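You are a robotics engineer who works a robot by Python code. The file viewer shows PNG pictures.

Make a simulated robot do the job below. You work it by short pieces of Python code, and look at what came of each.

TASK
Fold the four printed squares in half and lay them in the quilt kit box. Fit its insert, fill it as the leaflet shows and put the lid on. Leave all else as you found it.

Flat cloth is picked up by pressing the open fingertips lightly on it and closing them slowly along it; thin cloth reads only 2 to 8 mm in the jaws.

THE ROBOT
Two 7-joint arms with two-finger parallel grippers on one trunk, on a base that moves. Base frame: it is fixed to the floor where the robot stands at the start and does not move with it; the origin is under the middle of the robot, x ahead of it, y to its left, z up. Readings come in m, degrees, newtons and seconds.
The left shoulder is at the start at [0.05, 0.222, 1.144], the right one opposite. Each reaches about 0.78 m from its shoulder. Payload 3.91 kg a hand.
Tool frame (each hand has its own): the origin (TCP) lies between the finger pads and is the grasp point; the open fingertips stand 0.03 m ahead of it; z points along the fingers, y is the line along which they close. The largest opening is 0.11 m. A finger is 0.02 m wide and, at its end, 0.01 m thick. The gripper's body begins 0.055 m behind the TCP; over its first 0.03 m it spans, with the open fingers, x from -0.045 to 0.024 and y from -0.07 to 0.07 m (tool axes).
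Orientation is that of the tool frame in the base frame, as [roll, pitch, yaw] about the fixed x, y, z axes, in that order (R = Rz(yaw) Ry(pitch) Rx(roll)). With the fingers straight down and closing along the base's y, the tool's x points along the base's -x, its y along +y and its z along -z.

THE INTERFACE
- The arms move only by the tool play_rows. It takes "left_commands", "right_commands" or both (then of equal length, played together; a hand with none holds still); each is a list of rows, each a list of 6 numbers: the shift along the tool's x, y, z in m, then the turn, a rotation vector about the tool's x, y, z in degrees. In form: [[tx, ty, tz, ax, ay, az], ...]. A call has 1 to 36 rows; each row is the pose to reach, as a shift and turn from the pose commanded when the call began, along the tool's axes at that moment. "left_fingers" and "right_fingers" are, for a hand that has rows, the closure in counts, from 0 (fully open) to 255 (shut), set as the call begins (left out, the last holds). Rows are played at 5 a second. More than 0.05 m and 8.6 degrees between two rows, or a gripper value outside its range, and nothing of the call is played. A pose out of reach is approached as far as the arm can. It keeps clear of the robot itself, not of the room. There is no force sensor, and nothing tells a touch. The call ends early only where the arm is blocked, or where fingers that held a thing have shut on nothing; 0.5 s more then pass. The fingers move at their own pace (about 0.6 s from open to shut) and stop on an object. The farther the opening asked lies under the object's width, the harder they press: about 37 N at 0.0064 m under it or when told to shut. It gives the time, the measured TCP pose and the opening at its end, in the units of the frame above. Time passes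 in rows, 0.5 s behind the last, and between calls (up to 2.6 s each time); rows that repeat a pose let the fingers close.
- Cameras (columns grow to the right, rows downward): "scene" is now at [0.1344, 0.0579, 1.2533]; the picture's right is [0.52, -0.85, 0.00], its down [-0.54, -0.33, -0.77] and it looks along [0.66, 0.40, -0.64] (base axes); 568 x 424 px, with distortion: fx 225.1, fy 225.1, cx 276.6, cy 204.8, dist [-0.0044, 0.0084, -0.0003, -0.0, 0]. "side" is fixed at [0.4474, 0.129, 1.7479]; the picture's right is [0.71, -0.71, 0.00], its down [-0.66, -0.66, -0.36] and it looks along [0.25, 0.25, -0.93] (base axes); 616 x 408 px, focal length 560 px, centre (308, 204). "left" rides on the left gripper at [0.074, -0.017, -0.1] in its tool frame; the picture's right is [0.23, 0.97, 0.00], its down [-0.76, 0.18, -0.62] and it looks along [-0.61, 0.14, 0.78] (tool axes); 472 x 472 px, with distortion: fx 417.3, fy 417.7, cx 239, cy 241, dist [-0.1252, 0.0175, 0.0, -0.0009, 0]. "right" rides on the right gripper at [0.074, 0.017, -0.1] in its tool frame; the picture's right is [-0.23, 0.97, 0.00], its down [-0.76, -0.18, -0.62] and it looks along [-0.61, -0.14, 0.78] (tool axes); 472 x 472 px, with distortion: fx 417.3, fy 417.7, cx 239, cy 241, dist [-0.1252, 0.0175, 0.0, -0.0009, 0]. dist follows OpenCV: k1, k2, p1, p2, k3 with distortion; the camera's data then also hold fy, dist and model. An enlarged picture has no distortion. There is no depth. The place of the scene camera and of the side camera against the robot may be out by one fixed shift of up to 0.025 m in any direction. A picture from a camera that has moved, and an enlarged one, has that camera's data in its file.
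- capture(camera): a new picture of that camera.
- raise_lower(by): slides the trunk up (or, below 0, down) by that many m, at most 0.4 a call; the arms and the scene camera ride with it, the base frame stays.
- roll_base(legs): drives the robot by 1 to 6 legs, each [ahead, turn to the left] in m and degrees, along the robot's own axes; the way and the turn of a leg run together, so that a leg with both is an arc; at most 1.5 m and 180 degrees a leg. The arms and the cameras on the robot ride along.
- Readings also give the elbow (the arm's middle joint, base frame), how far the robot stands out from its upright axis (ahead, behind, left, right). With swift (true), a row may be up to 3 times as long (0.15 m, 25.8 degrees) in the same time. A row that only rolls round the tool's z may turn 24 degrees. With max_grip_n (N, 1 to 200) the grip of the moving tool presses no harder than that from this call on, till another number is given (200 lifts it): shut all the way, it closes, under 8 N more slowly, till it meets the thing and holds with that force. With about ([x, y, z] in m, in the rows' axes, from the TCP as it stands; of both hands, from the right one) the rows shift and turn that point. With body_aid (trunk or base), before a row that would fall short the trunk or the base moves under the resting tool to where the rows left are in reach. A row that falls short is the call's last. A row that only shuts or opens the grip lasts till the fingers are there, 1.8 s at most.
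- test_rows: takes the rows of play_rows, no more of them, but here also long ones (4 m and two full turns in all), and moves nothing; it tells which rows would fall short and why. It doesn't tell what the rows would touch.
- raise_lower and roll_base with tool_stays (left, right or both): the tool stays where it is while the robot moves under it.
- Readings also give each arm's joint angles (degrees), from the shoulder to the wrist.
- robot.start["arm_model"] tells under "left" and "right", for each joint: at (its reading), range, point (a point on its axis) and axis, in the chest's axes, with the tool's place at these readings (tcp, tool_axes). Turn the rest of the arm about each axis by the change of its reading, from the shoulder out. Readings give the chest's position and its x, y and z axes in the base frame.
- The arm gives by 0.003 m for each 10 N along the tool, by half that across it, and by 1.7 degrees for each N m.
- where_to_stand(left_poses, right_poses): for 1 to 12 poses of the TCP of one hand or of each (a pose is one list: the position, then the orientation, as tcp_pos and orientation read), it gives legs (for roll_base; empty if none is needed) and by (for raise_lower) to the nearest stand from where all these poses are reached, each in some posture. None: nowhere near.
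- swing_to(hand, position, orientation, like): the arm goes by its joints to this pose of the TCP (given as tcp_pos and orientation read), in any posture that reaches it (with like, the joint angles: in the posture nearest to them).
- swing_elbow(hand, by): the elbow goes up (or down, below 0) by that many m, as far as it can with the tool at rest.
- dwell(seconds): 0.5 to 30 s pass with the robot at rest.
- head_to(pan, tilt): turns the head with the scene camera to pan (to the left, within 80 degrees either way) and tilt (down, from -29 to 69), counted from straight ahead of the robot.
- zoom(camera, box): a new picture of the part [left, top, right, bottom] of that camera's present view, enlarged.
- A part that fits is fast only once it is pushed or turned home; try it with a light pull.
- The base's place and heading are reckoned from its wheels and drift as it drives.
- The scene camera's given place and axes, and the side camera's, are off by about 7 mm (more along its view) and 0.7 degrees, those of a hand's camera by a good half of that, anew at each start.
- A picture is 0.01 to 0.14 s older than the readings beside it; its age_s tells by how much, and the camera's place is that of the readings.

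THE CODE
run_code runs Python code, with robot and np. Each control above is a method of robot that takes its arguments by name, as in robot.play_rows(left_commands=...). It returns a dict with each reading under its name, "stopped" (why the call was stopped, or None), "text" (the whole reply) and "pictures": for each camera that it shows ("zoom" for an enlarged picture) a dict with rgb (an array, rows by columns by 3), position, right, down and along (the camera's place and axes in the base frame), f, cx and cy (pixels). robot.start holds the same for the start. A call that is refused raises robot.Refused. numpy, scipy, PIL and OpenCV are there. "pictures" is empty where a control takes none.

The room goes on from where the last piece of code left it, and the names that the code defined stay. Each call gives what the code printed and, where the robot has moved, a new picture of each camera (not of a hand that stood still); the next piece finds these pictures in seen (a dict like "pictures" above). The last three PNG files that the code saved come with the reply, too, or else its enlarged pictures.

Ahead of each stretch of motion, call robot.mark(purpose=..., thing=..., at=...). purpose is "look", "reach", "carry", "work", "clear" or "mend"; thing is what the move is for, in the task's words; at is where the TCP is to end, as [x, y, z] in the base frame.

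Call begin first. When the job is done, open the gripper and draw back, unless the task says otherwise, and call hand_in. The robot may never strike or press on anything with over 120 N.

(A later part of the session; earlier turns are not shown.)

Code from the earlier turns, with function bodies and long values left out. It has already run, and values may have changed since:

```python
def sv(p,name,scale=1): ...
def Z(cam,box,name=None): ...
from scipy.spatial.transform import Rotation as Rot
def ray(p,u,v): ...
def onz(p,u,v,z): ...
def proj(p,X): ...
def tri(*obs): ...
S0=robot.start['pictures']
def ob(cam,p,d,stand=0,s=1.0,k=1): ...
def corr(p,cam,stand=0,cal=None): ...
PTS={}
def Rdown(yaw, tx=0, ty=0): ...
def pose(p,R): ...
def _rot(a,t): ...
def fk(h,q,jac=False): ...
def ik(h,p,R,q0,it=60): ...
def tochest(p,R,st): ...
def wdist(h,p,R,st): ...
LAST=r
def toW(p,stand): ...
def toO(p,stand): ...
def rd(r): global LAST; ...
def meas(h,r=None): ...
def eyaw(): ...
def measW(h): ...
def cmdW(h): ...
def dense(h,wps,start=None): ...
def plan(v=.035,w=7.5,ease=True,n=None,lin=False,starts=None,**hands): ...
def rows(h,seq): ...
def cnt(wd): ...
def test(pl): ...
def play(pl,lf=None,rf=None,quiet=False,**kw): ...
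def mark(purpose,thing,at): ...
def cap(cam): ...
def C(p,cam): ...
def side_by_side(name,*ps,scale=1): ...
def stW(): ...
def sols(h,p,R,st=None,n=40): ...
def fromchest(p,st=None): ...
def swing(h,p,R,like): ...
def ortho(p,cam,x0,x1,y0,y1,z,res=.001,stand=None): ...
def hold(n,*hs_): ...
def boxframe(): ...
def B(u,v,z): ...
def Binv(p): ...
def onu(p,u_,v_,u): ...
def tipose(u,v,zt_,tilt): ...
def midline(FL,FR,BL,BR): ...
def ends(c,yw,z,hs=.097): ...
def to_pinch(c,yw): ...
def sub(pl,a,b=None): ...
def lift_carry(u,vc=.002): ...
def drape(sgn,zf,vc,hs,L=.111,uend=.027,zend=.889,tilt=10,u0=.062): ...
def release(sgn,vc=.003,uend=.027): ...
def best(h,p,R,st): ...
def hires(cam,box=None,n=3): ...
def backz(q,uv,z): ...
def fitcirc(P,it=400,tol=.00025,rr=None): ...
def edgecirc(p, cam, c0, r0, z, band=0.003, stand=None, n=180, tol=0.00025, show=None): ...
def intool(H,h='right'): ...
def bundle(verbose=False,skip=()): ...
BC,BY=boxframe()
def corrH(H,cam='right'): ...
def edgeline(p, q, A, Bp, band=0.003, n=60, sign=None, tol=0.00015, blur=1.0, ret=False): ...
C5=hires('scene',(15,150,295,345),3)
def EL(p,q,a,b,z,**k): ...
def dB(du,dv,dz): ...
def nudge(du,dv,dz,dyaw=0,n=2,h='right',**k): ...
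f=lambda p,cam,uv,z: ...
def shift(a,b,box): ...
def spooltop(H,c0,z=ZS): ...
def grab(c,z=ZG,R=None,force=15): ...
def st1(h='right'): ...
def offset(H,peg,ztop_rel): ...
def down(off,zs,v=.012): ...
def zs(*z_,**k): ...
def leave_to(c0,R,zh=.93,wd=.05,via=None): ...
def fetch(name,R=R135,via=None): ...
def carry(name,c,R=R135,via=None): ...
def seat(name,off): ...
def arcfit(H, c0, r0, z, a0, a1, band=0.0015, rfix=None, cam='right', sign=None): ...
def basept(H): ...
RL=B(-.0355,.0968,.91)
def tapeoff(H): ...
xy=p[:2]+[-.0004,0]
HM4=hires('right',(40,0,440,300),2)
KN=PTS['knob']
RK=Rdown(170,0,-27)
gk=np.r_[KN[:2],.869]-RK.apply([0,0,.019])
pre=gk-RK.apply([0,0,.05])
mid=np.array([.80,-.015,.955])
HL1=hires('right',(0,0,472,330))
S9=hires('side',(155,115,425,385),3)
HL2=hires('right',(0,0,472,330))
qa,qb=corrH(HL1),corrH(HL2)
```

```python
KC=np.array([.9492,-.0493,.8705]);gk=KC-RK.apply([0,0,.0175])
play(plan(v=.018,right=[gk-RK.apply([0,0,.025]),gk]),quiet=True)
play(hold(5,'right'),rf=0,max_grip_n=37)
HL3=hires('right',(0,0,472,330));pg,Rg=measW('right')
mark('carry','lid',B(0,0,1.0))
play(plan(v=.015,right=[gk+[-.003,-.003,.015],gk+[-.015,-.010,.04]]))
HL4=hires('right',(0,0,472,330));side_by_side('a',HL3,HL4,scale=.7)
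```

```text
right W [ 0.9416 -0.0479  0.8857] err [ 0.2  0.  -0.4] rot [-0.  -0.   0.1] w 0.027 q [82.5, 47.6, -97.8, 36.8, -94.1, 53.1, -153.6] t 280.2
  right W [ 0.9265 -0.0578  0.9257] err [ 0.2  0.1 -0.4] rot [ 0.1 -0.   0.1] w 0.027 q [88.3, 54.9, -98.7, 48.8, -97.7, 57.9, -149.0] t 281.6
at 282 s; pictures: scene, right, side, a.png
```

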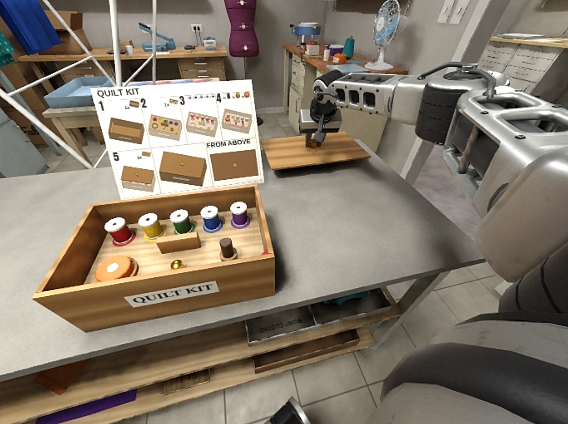

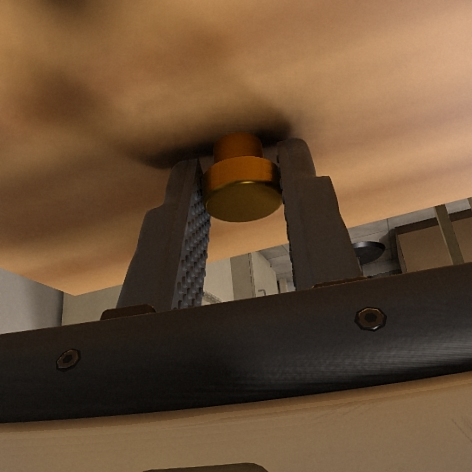

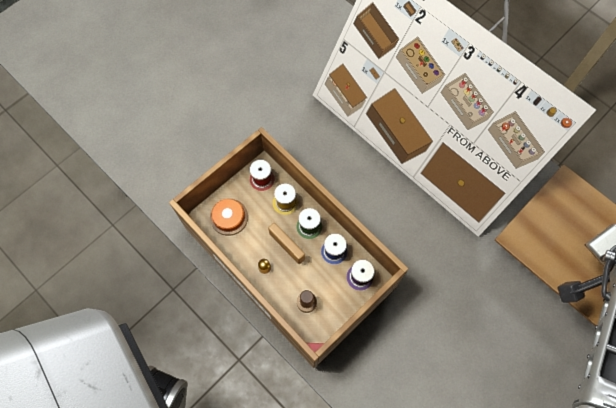

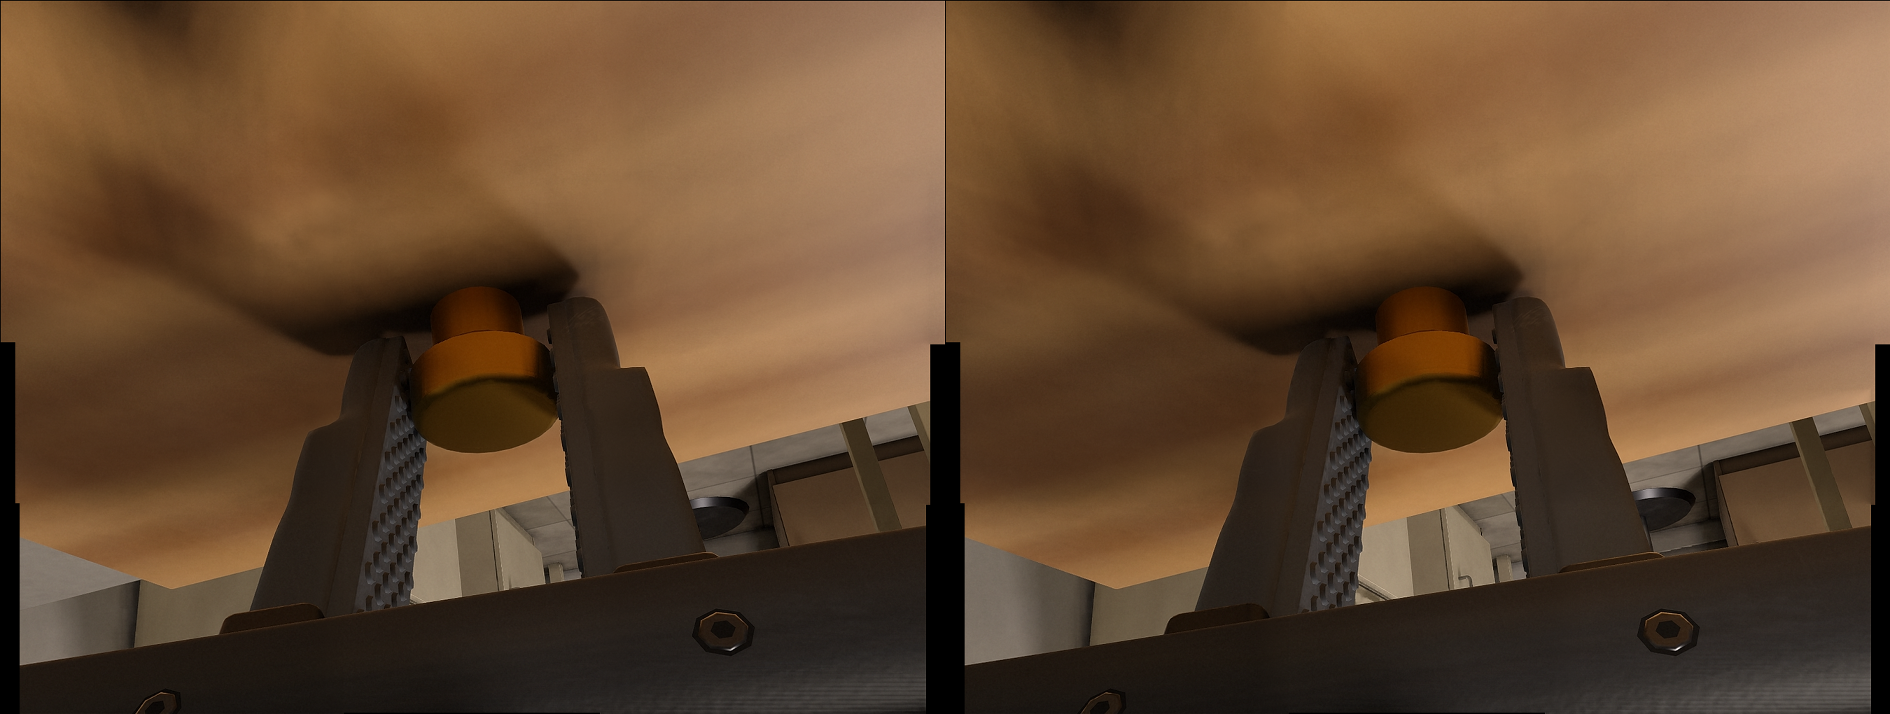

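```python
RKB=Rot.from_euler('z',BY+.1,degrees=True)*RK
def KP(k,R=RKB): return (np.array(k)-R.apply([0,0,.0175]),R)
pl=plan(v=.028,right=[KP([.83,-.058,.975],RK),KP([.725,-.015,1.018],RK),KP([.62,.2,1.02]),KP(B(0,-.012,1.008)),KP(B(0,-.001,.998))]);test(pl)
play(pl)
SL=hires('side',(155,115,425,385),3);sv(SL,'a')
CL=hires('scene',(15,150,295,345),3);sv(CL,'b')
```

```text
every row is in reach
  right W [0.5921 0.3244 1.0136] err [ 0.  -0.2  0. ] rot [-0.1 -0.1 -0. ] w 0.027 q [101.7, 21.1, -94.5, 110.4, -102.8, 100.4, -58.6] t 286.9
at 287 s; pictures: scene, right, side, a.png, b.png
```

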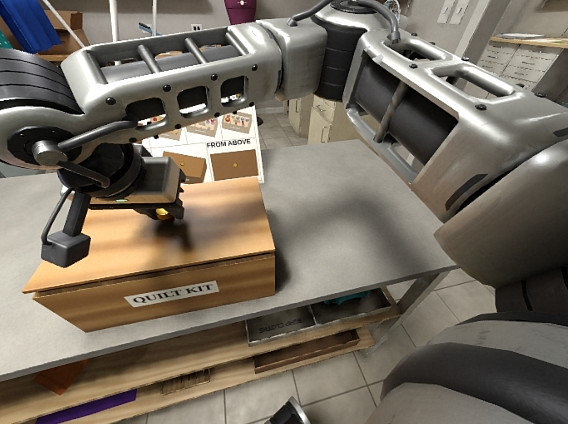

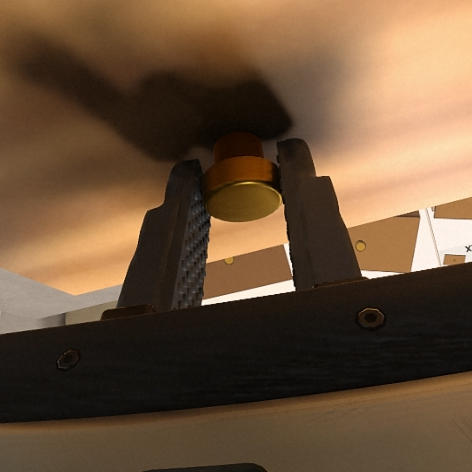

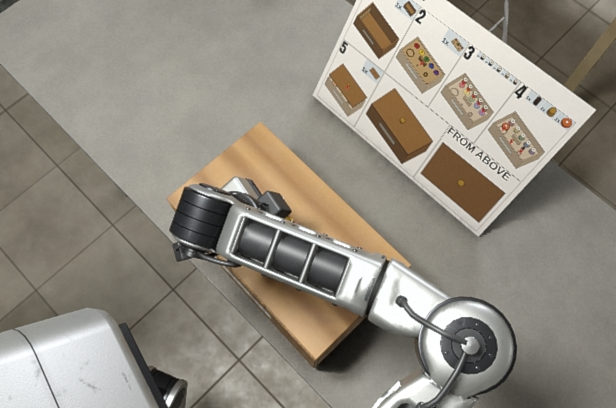

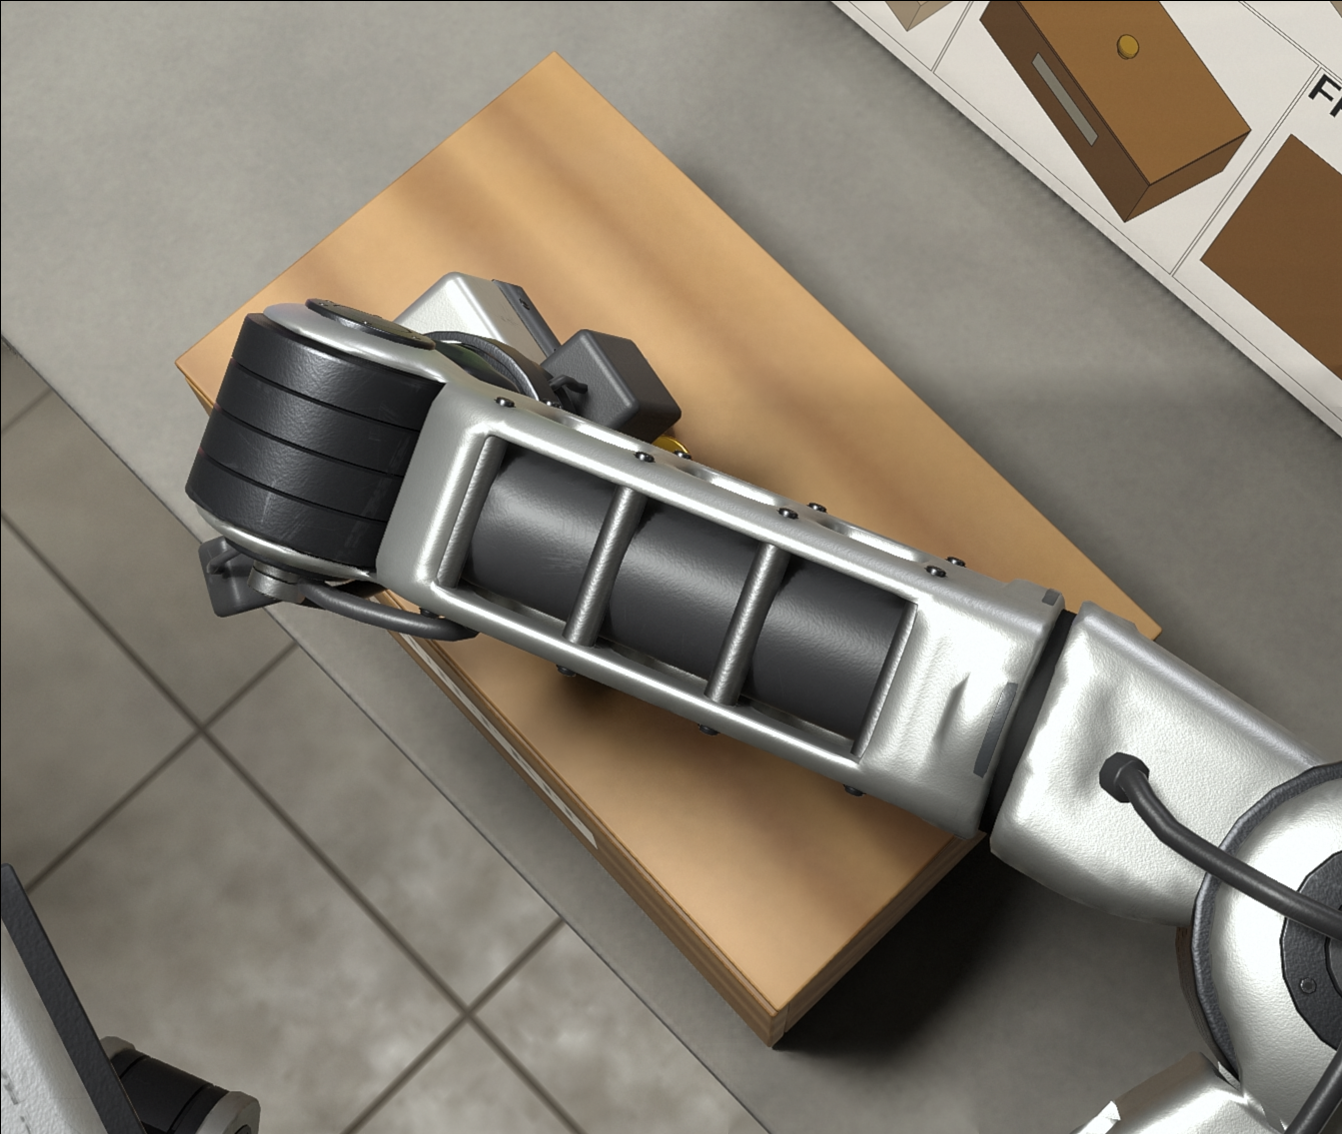

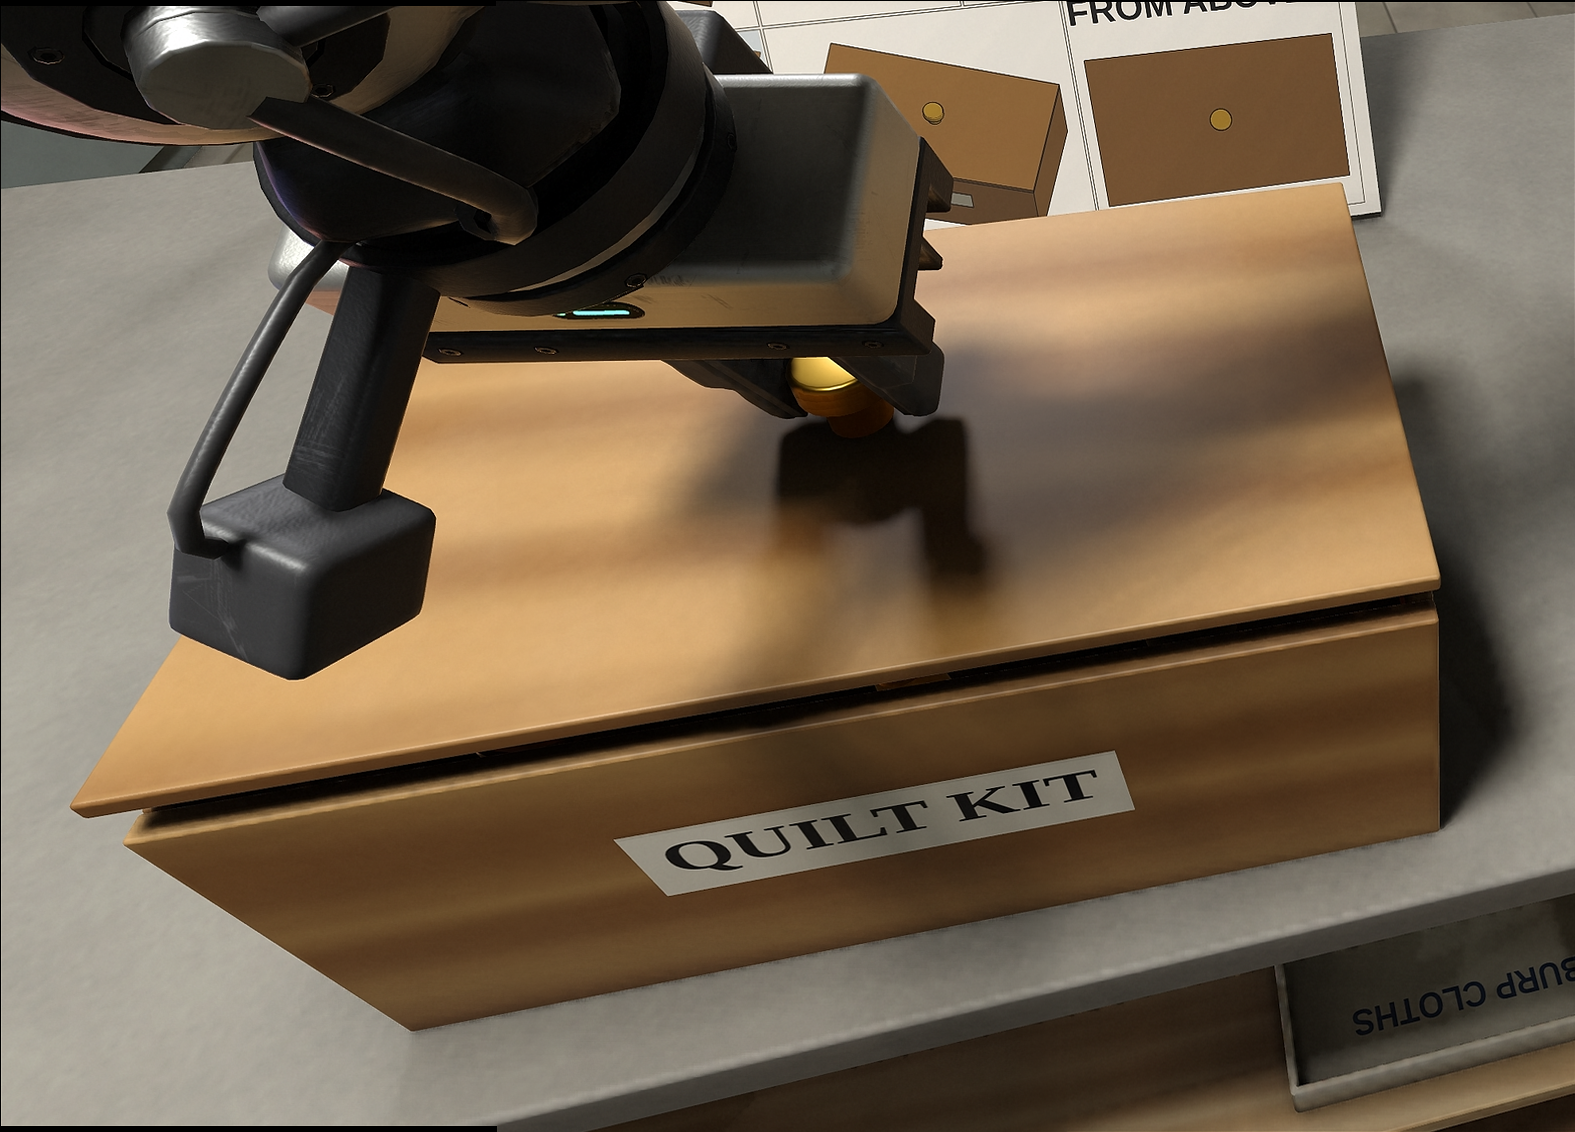

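```python
qs=corr(SL,'side');qc=corr(CL,'scene',2);zl_=.998-.019
for n,a,b in[('FL',(70,805),(175,362)),('FR',(1440,575),(778,1011)),('BR',(1343,182),(1162,631))]:
    X,e=tri((qc,*a),(qs,*b));print(n,Binv(X),e)
q9=corr(S9,'side')
print('lid far',EL(SL,qs,(.093,.15),(.093,-.15),zl_,band=.003),'box',EL(S9,q9,(.093,.15),(.093,-.15),.9609,band=.003))
print('lid left',EL(SL,qs,(-.085,.159),(.085,.159),zl_,band=.003),'box',EL(S9,q9,(-.085,.159),(.085,.159),.9609,band=.003))
print('side corners lid',[Binv(backz(qs,[uv],zl_)[0])[:2] for uv in[(555,52),(175,362),(1162,631),(778,1011)]])
print('side corners box',[Binv(backz(q9,[uv],.9609)[0])[:2] for uv in[(557,74),(187,377),(1151,647),(778,1017)]])
print('scene lid',[Binv(backz(qc,[uv],zl_)[0])[:2] for uv in[(70,805),(1440,575),(1343,182)]],'box',[Binv(backz(qc,[uv],.9609)[0])[:2] for uv in[(123,843),(1438,621)]])
print('scene lid right',EL(CL,qc,(-.085,-.159),(.085,-.159),zl_,band=.003),'box right',EL(C5,corr(C5,'scene',2),(-.085,-.159),(.085,-.159),.9609,band=.002))
```

```text
FL [-0.0934  0.1569  0.9799] [0.0002, 0.0002]
FR [-0.0924 -0.1588  0.9802] [0.0001, 0.0001]
BR [ 0.0932 -0.1585  0.9795] [0.0004, 0.0004]
lid far (array([0.0923, 0.15  ]), array([ 0.094, -0.15 ]), np.float64(0.88)) box (array([0.0927, 0.15  ]), array([ 0.0928, -0.15  ]), np.float64(0.85))
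lid left (array([-0.085 ,  0.1576]), array([0.085, 0.159]), np.float64(0.58)) box (array([-0.085 ,  0.1593]), array([0.085 , 0.1591]), np.float64(0.62))
side corners lid [array([0.0921, 0.1578]), array([-0.0935,  0.1575]), array([ 0.0935, -0.1581]), array([-0.0923, -0.1586])]
side corners box [array([0.0918, 0.1585]), array([-0.0927,  0.1582]), array([ 0.0921, -0.1584]), array([-0.0923, -0.159 ])]
scene lid [array([-0.0927,  0.1576]), array([-0.0916, -0.1591]), array([ 0.0939, -0.159 ])] box [array([-0.0927,  0.1585]), array([-0.0933, -0.1582])]
scene lid right (array([-0.085 , -0.1589]), array([ 0.085 , -0.1587]), np.float64(0.87)) box right (array([-0.085 , -0.1582]), array([ 0.085 , -0.1584]), np.float64(0.83))
at 287 s; pictures: none, as the robot has not moved
```

```python
RKB=Rot.from_euler('z',-.28,degrees=True)*RKB;kx=B(-.0004,-.0005,0)[:2]
def kz(*z_,**k): 
    play({'right':[KP(np.r_[kx,z],RKB) for z in z_]},**k);p,R=measW('right');print('  knob z',(p+R.apply([0,0,.0175])).round(4))
kz(.996,.9935,.991,.9885)
za=Z('scene',[20,255,290,310],'a')
```

```text
right W [0.5919 0.3252 1.0041] err [0.2 0.  0. ] rot [-0.  -0.   0.2] w 0.027 q [100.7, 20.7, -95.3, 110.3, -103.8, 99.9, -57.6] t 288.0
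  knob z [0.5997 0.3235 0.9885]
at 288 s; pictures: scene, right, side, a.png
```

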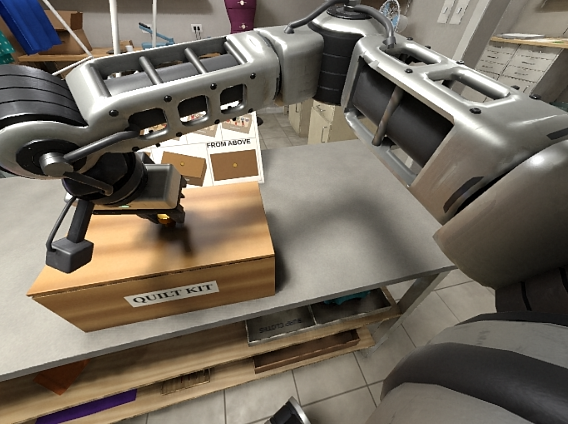

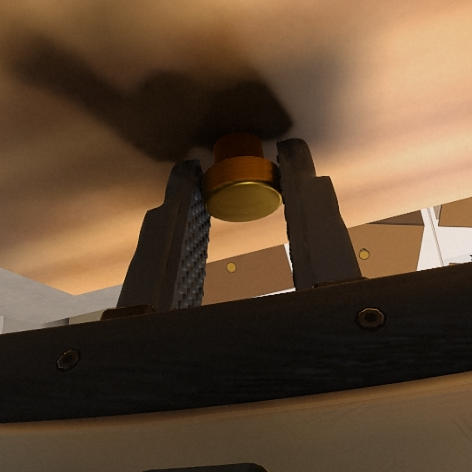

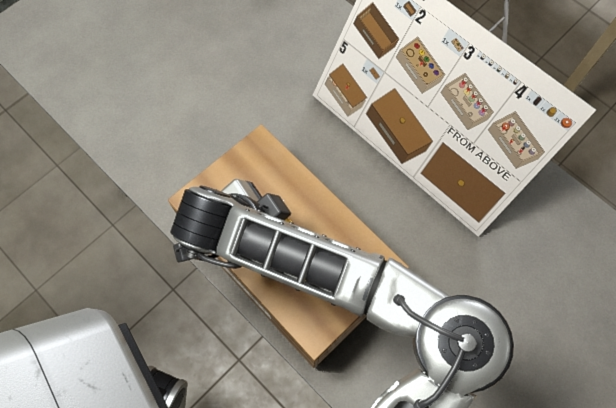

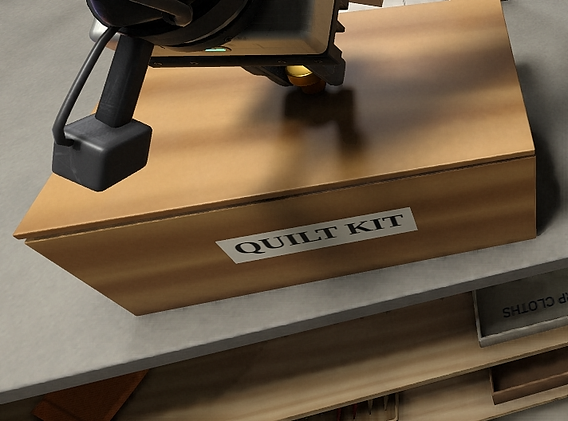

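```python
mark('work','lid',KP(np.r_[kx,.985],RKB)[0])
kz(.986,.983)
kx0=kx.copy();kx=kx+[.0008,0]
kz(.980,.977)
zp=Z('scene',[15,165,300,335],'a');zp1=Z('scene',[20,270,80,315]);zp2=Z('scene',[235,235,295,280]);side_by_side('b',zp1,zp2)
```

```text
right W [0.5923 0.3251 1.0018] err [ 0.6 -0.1  3.2] rot [-0.  -0.1  0.2] w 0.027 q [100.5, 20.7, -95.6, 110.3, -104.2, 99.7, -57.6] t 288.6
  knob z [0.6001 0.3234 0.9862]
  right W [0.5921 0.3252 1.0017] err [-0.4  0.   9.1] rot [-0.1 -0.6  0.2] w 0.0268 q [100.4, 20.6, -95.7, 110.3, -104.6, 99.8, -57.4] t 289.2
  knob z [0.6    0.3235 0.9862]
at 289 s; pictures: scene, side, a.png, b.png
```

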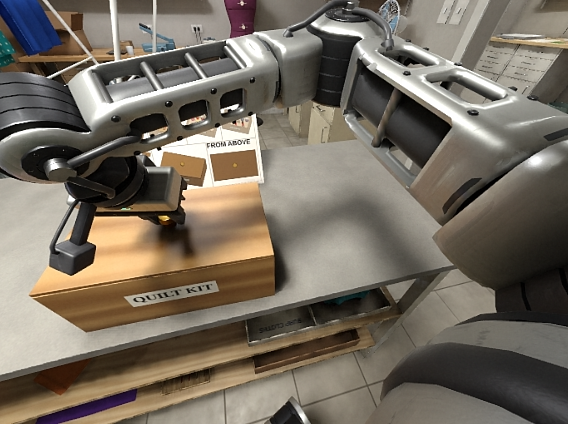

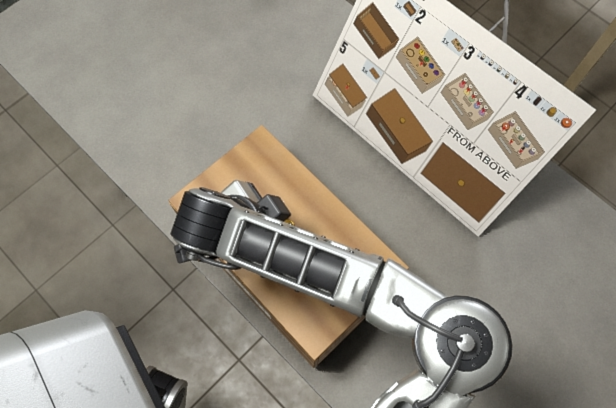

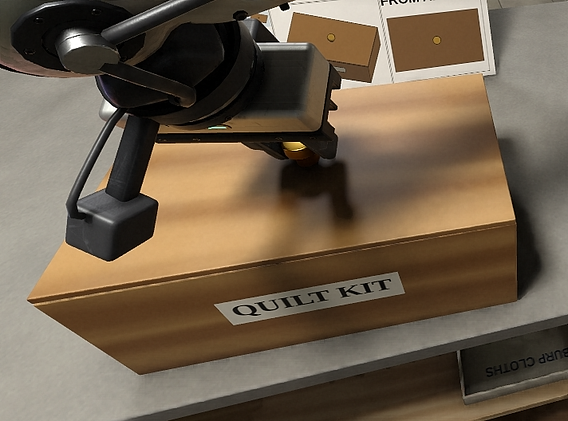

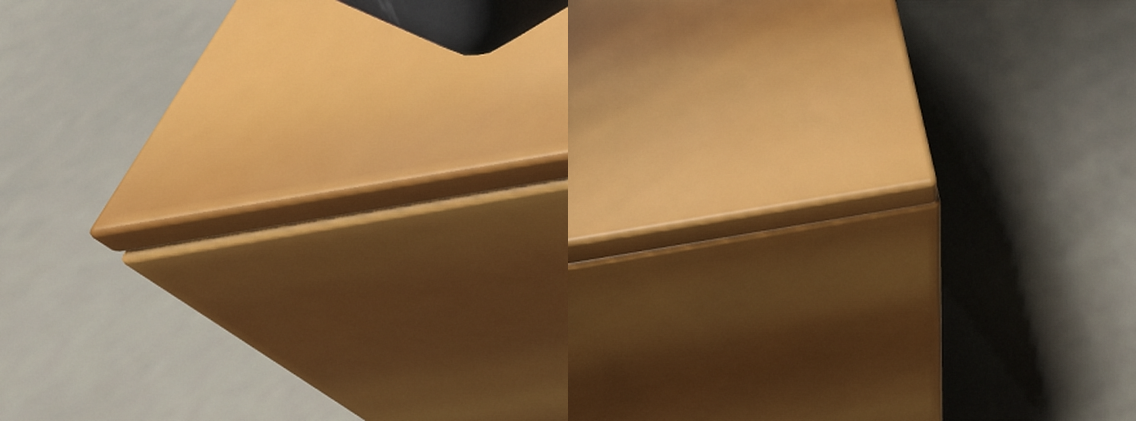

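```python
kx=kx0.copy()
kz(.983,.987,.9885)
zq1=Z('scene',[20,270,80,315]);zq2=Z('scene',[235,235,295,280]);side_by_side('b',zq1,zq2)
```

```text
right W [0.5916 0.3254 1.0041] err [-0.1  0.2  0. ] rot [-0.   0.1  0.2] w 0.0268 q [100.7, 20.7, -95.3, 110.3, -103.7, 99.9, -57.7] t 290.2
  knob z [0.5994 0.3237 0.9885]
at 290 s; pictures: scene, side, b.png
```

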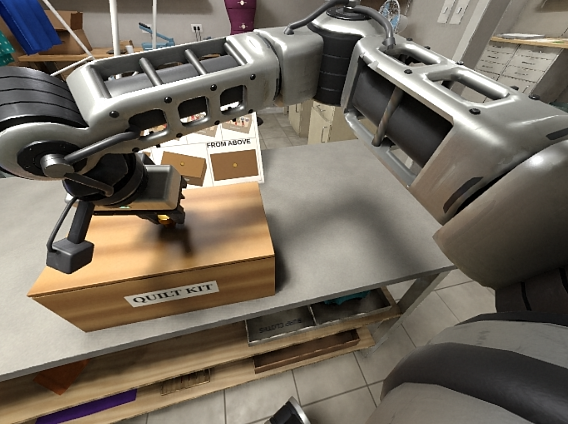

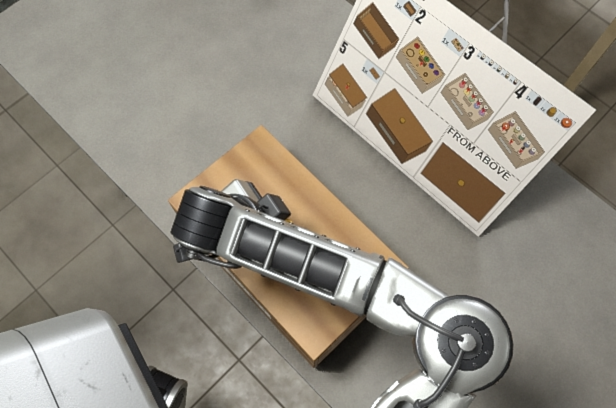

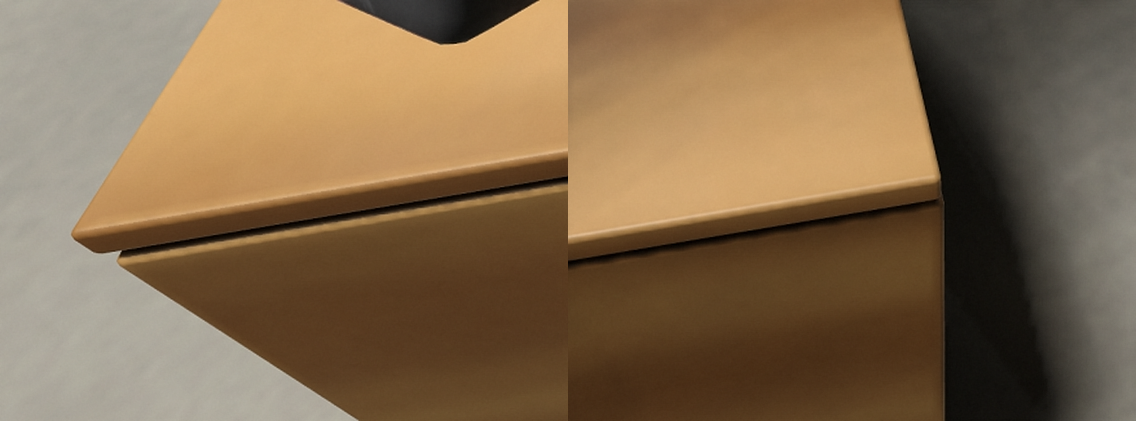

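```python
kx=kx0+dB(-.0005,0,0)[:2]
kz(.992,.996)
kz(.993,.990,.987,.984)
kx1=kx.copy();kx=kx1+[.002,-.0003]
kz(.979,.975,.9725,.9725)
zp1=Z('scene',[20,270,80,315]);zp2=Z('scene',[235,235,295,280])
kx=kx1.copy()
kz(.980,.986,.9882)
zq1=Z('scene',[20,270,80,315]);zq2=Z('scene',[235,235,295,280]);side_by_side('a',zp1,zp2);side_by_side('b',zq1,zq2)
```

```text
right W [0.5917 0.3256 1.0117] err [0.5 0.4 0.1] rot [-0.1 -0.   0.1] w 0.0268 q [101.4, 20.7, -94.6, 110.1, -102.9, 100.5, -58.1] t 290.9
  knob z [0.5995 0.324  0.9961]
  right W [0.5917 0.3252 1.0018] err [0.5 0.  2.2] rot [-0.2 -0.2  0.3] w 0.027 q [100.4, 20.8, -95.5, 110.5, -104.3, 99.8, -57.3] t 291.9
  knob z [0.5995 0.3236 0.9862]
  right W [0.5913 0.3252 1.0016] err [-1.9  0.3 13.5] rot [-0.4 -0.9  0.3] w 0.027 q [100.3, 20.6, -95.8, 110.6, -105.1, 99.8, -57.0] t 292.8
  knob z [0.5993 0.3236 0.9861]
  right W [0.5916 0.3252 1.0032] err [ 0.4  0.  -0.6] rot [0.  0.1 0.1] w 0.027 q [100.6, 20.8, -95.3, 110.3, -103.8, 99.9, -57.7] t 293.7
  knob z [0.5993 0.3235 0.9876]
at 294 s; pictures: scene, side, a.png, b.png
```

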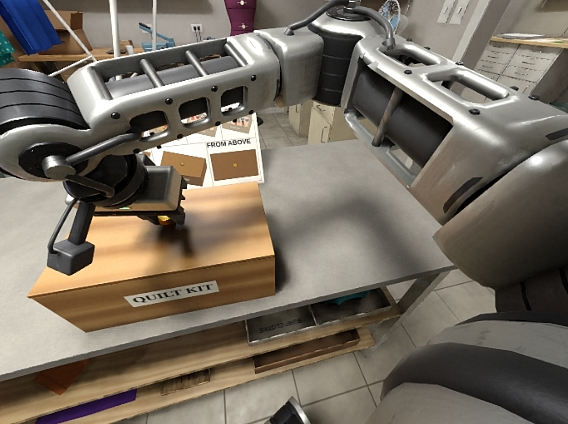

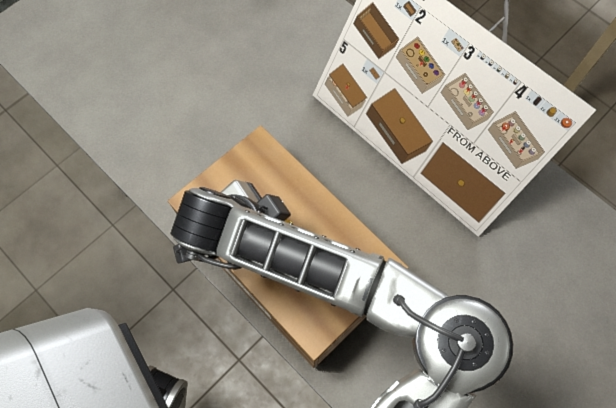

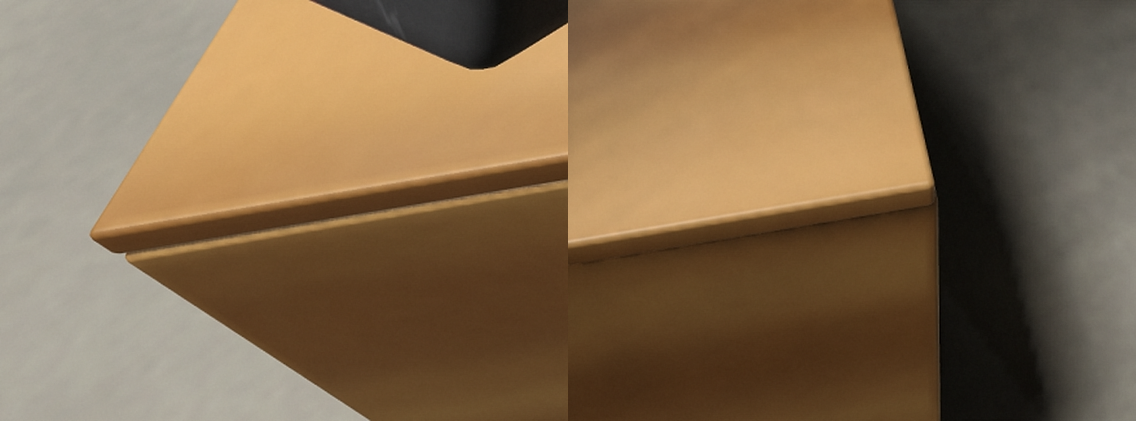

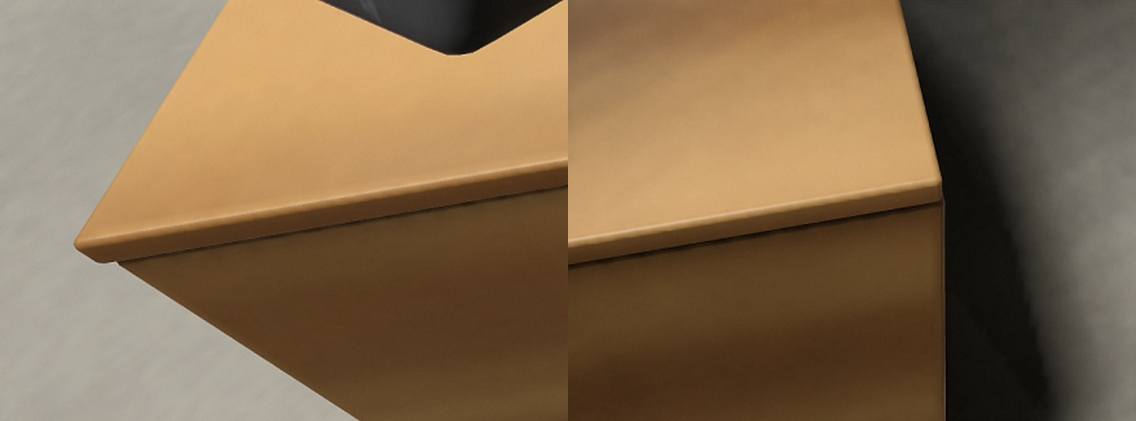

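```python
mark('carry','lid',KP(np.r_[kx,.986],RKB)[0])
kx=kx1+[.0003,0]
kz(.986,.9835)
end=np.array([.46,.17,1.10])
mark('clear','lid',end)
play({'right':[KP(np.r_[kx,.9858],RKB)]},rf=.06,quiet=True)
p,R=cmdW('right')
pl=plan(v=.03,right=[(p-R.apply([0,0,.045]),R),(np.array([.545,.27,1.08]),Rdown(160,0,-18)),(np.array([.60,.02,1.10]),Rdown(150))]);test(pl)
mark('clear','lid',pl['right'][-1][0])
play(pl,rf=.11)
SF=hires('side',(140,100,440,400),2);sv(SF,'a')
CF=hires('scene',(15,150,295,345),2);sv(CF,'b')
```

```text
right W [0.592  0.3254 1.0018] err [0.5 0.2 2.7] rot [-0.3 -0.1  0.3] w 0.027 q [100.4, 20.8, -95.5, 110.5, -104.4, 99.7, -57.4] t 294.3
  knob z [0.5998 0.3238 0.9862]
every row is in reach
  right W [0.6003 0.02   1.0998] err [ 0.3  0.  -0.2] rot [ 0.1  0.2 -0. ] w 0.11 q [113.4, 81.4, -84.7, 118.2, -72.2, 113.1, -86.9] t 298.6
at 299 s; pictures: scene, right, side, a.png, b.png
```

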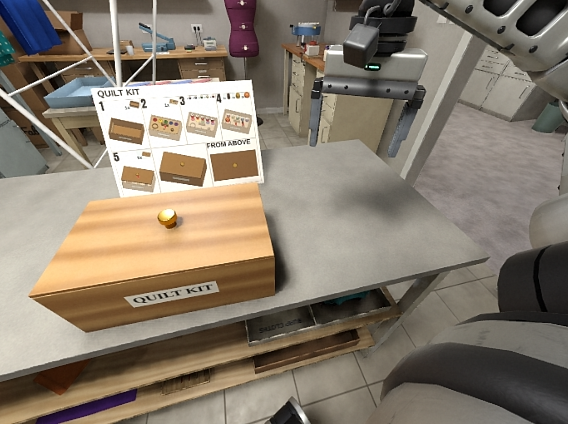

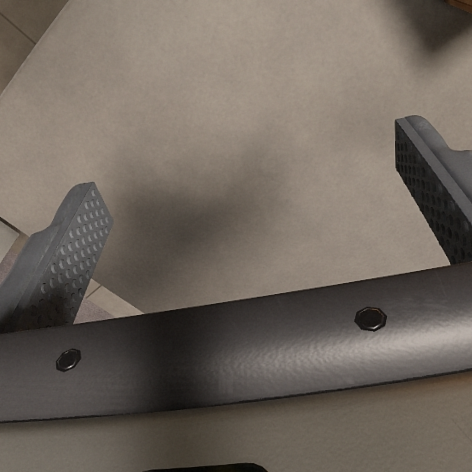

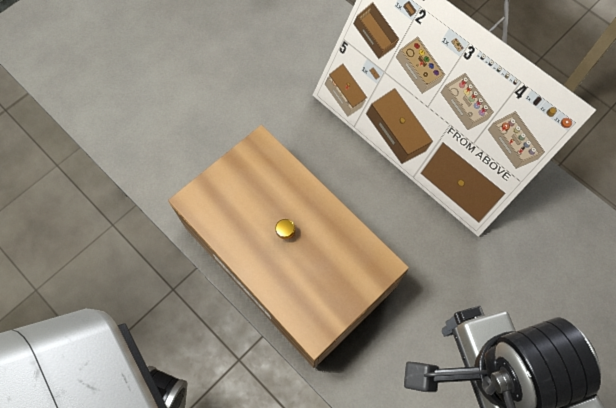

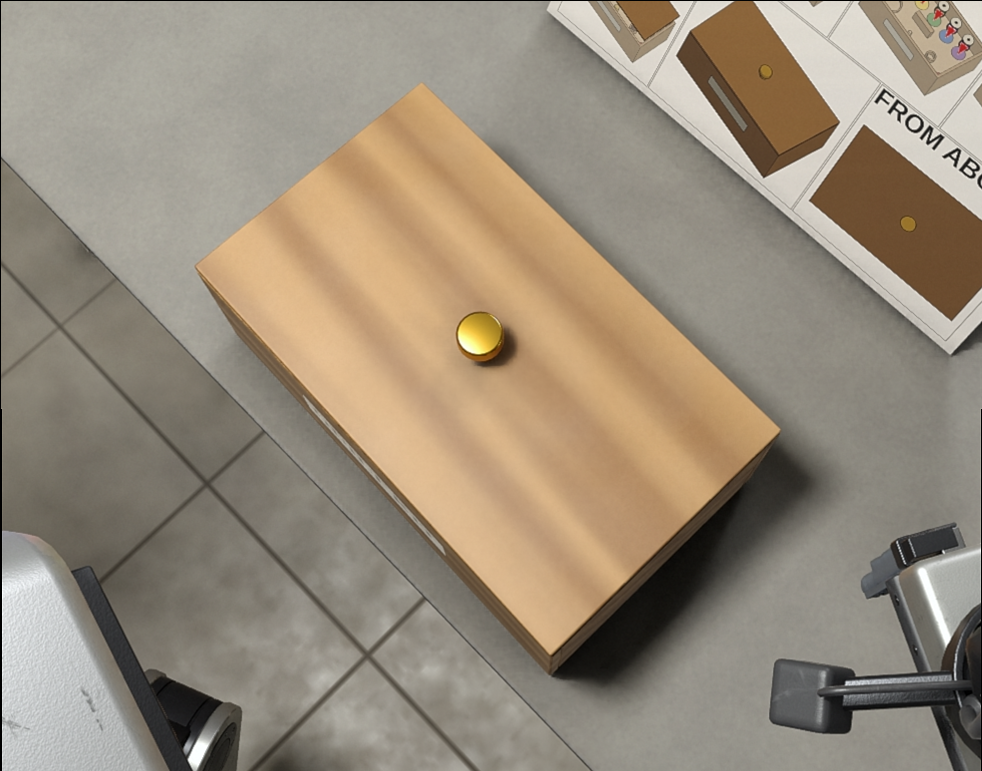

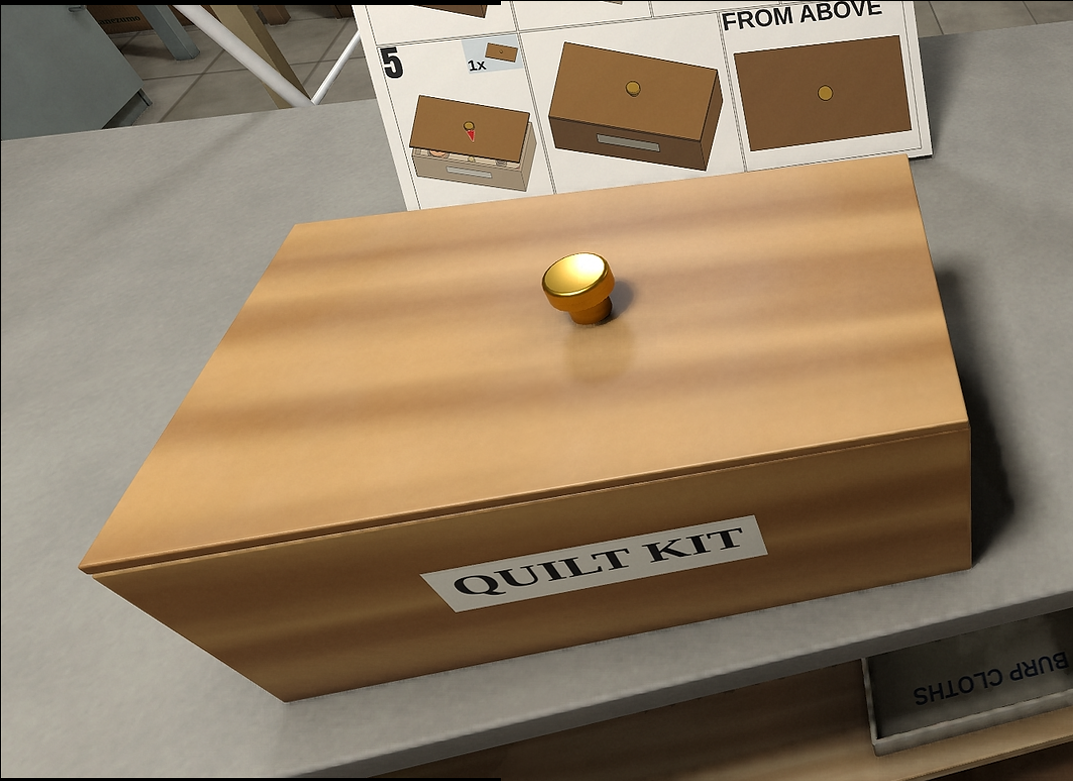

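```python
qs=corr(SF,'side');qc=corr(CF,'scene',2)
for n,a,b in[('FL',(78,567),(195,267)),('BL',(295,224),(422,83)),('BR',(907,155),(780,429)),('FR',(969,421),(552,656))]:
    X,e=tri((qc,*a),(qs,*b));print(n,Binv(X),e)
now=cap('side')
for n,bx in dict(leaflet=(400,40,520,200),boxfoot=(300,352,335,378)).items(): print(n,shift(S0['side'],now,bx))
print(LAST['left_width'],LAST['right_width'])
```

```text
FL [-0.093   0.1582  0.9685] [0.0, 0.0]
BL [0.0925 0.1578 0.9683] [0.0001, 0.0001]
BR [ 0.0927 -0.1574  0.9662] [0.0005, 0.0005]
FR [-0.0933 -0.1577  0.966 ] [0.0002, 0.0002]
leaflet [ 0.06 -0.02]
boxfoot [-0.21 -0.36]
0.1097 0.11
at 299 s; pictures: none, as the robot has not moved
```

```python
zf1=Z('scene',[20,270,80,315]);zf2=Z('scene',[235,235,295,280]);side_by_side('a',zf1,zf2);side_by_side('b',zp1,zp2)
```

```text
at 299 s; pictures: a.png, b.png
```

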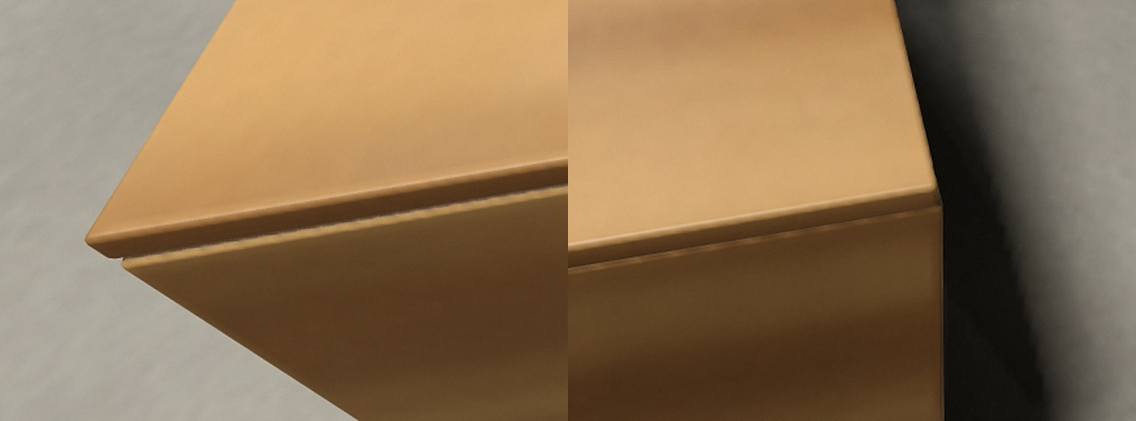

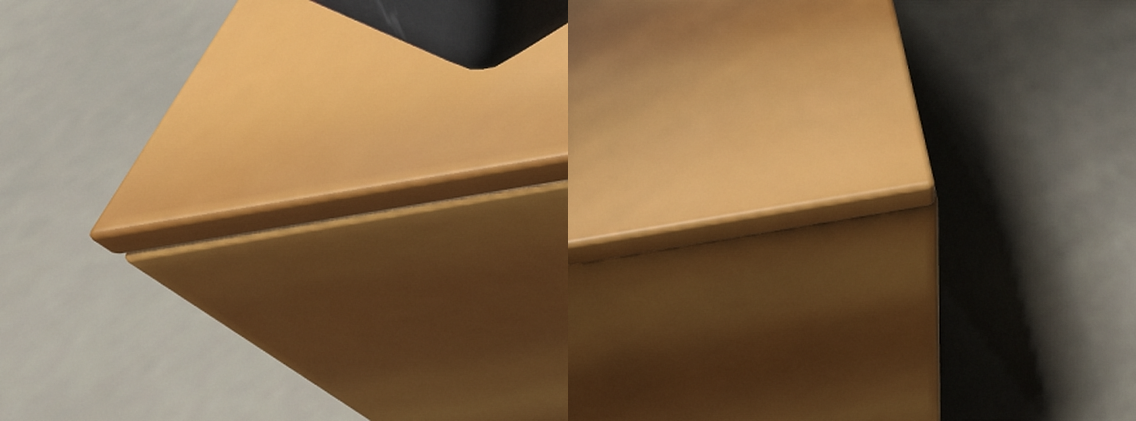

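Request:
hand_in()

```text
Handed in.
```

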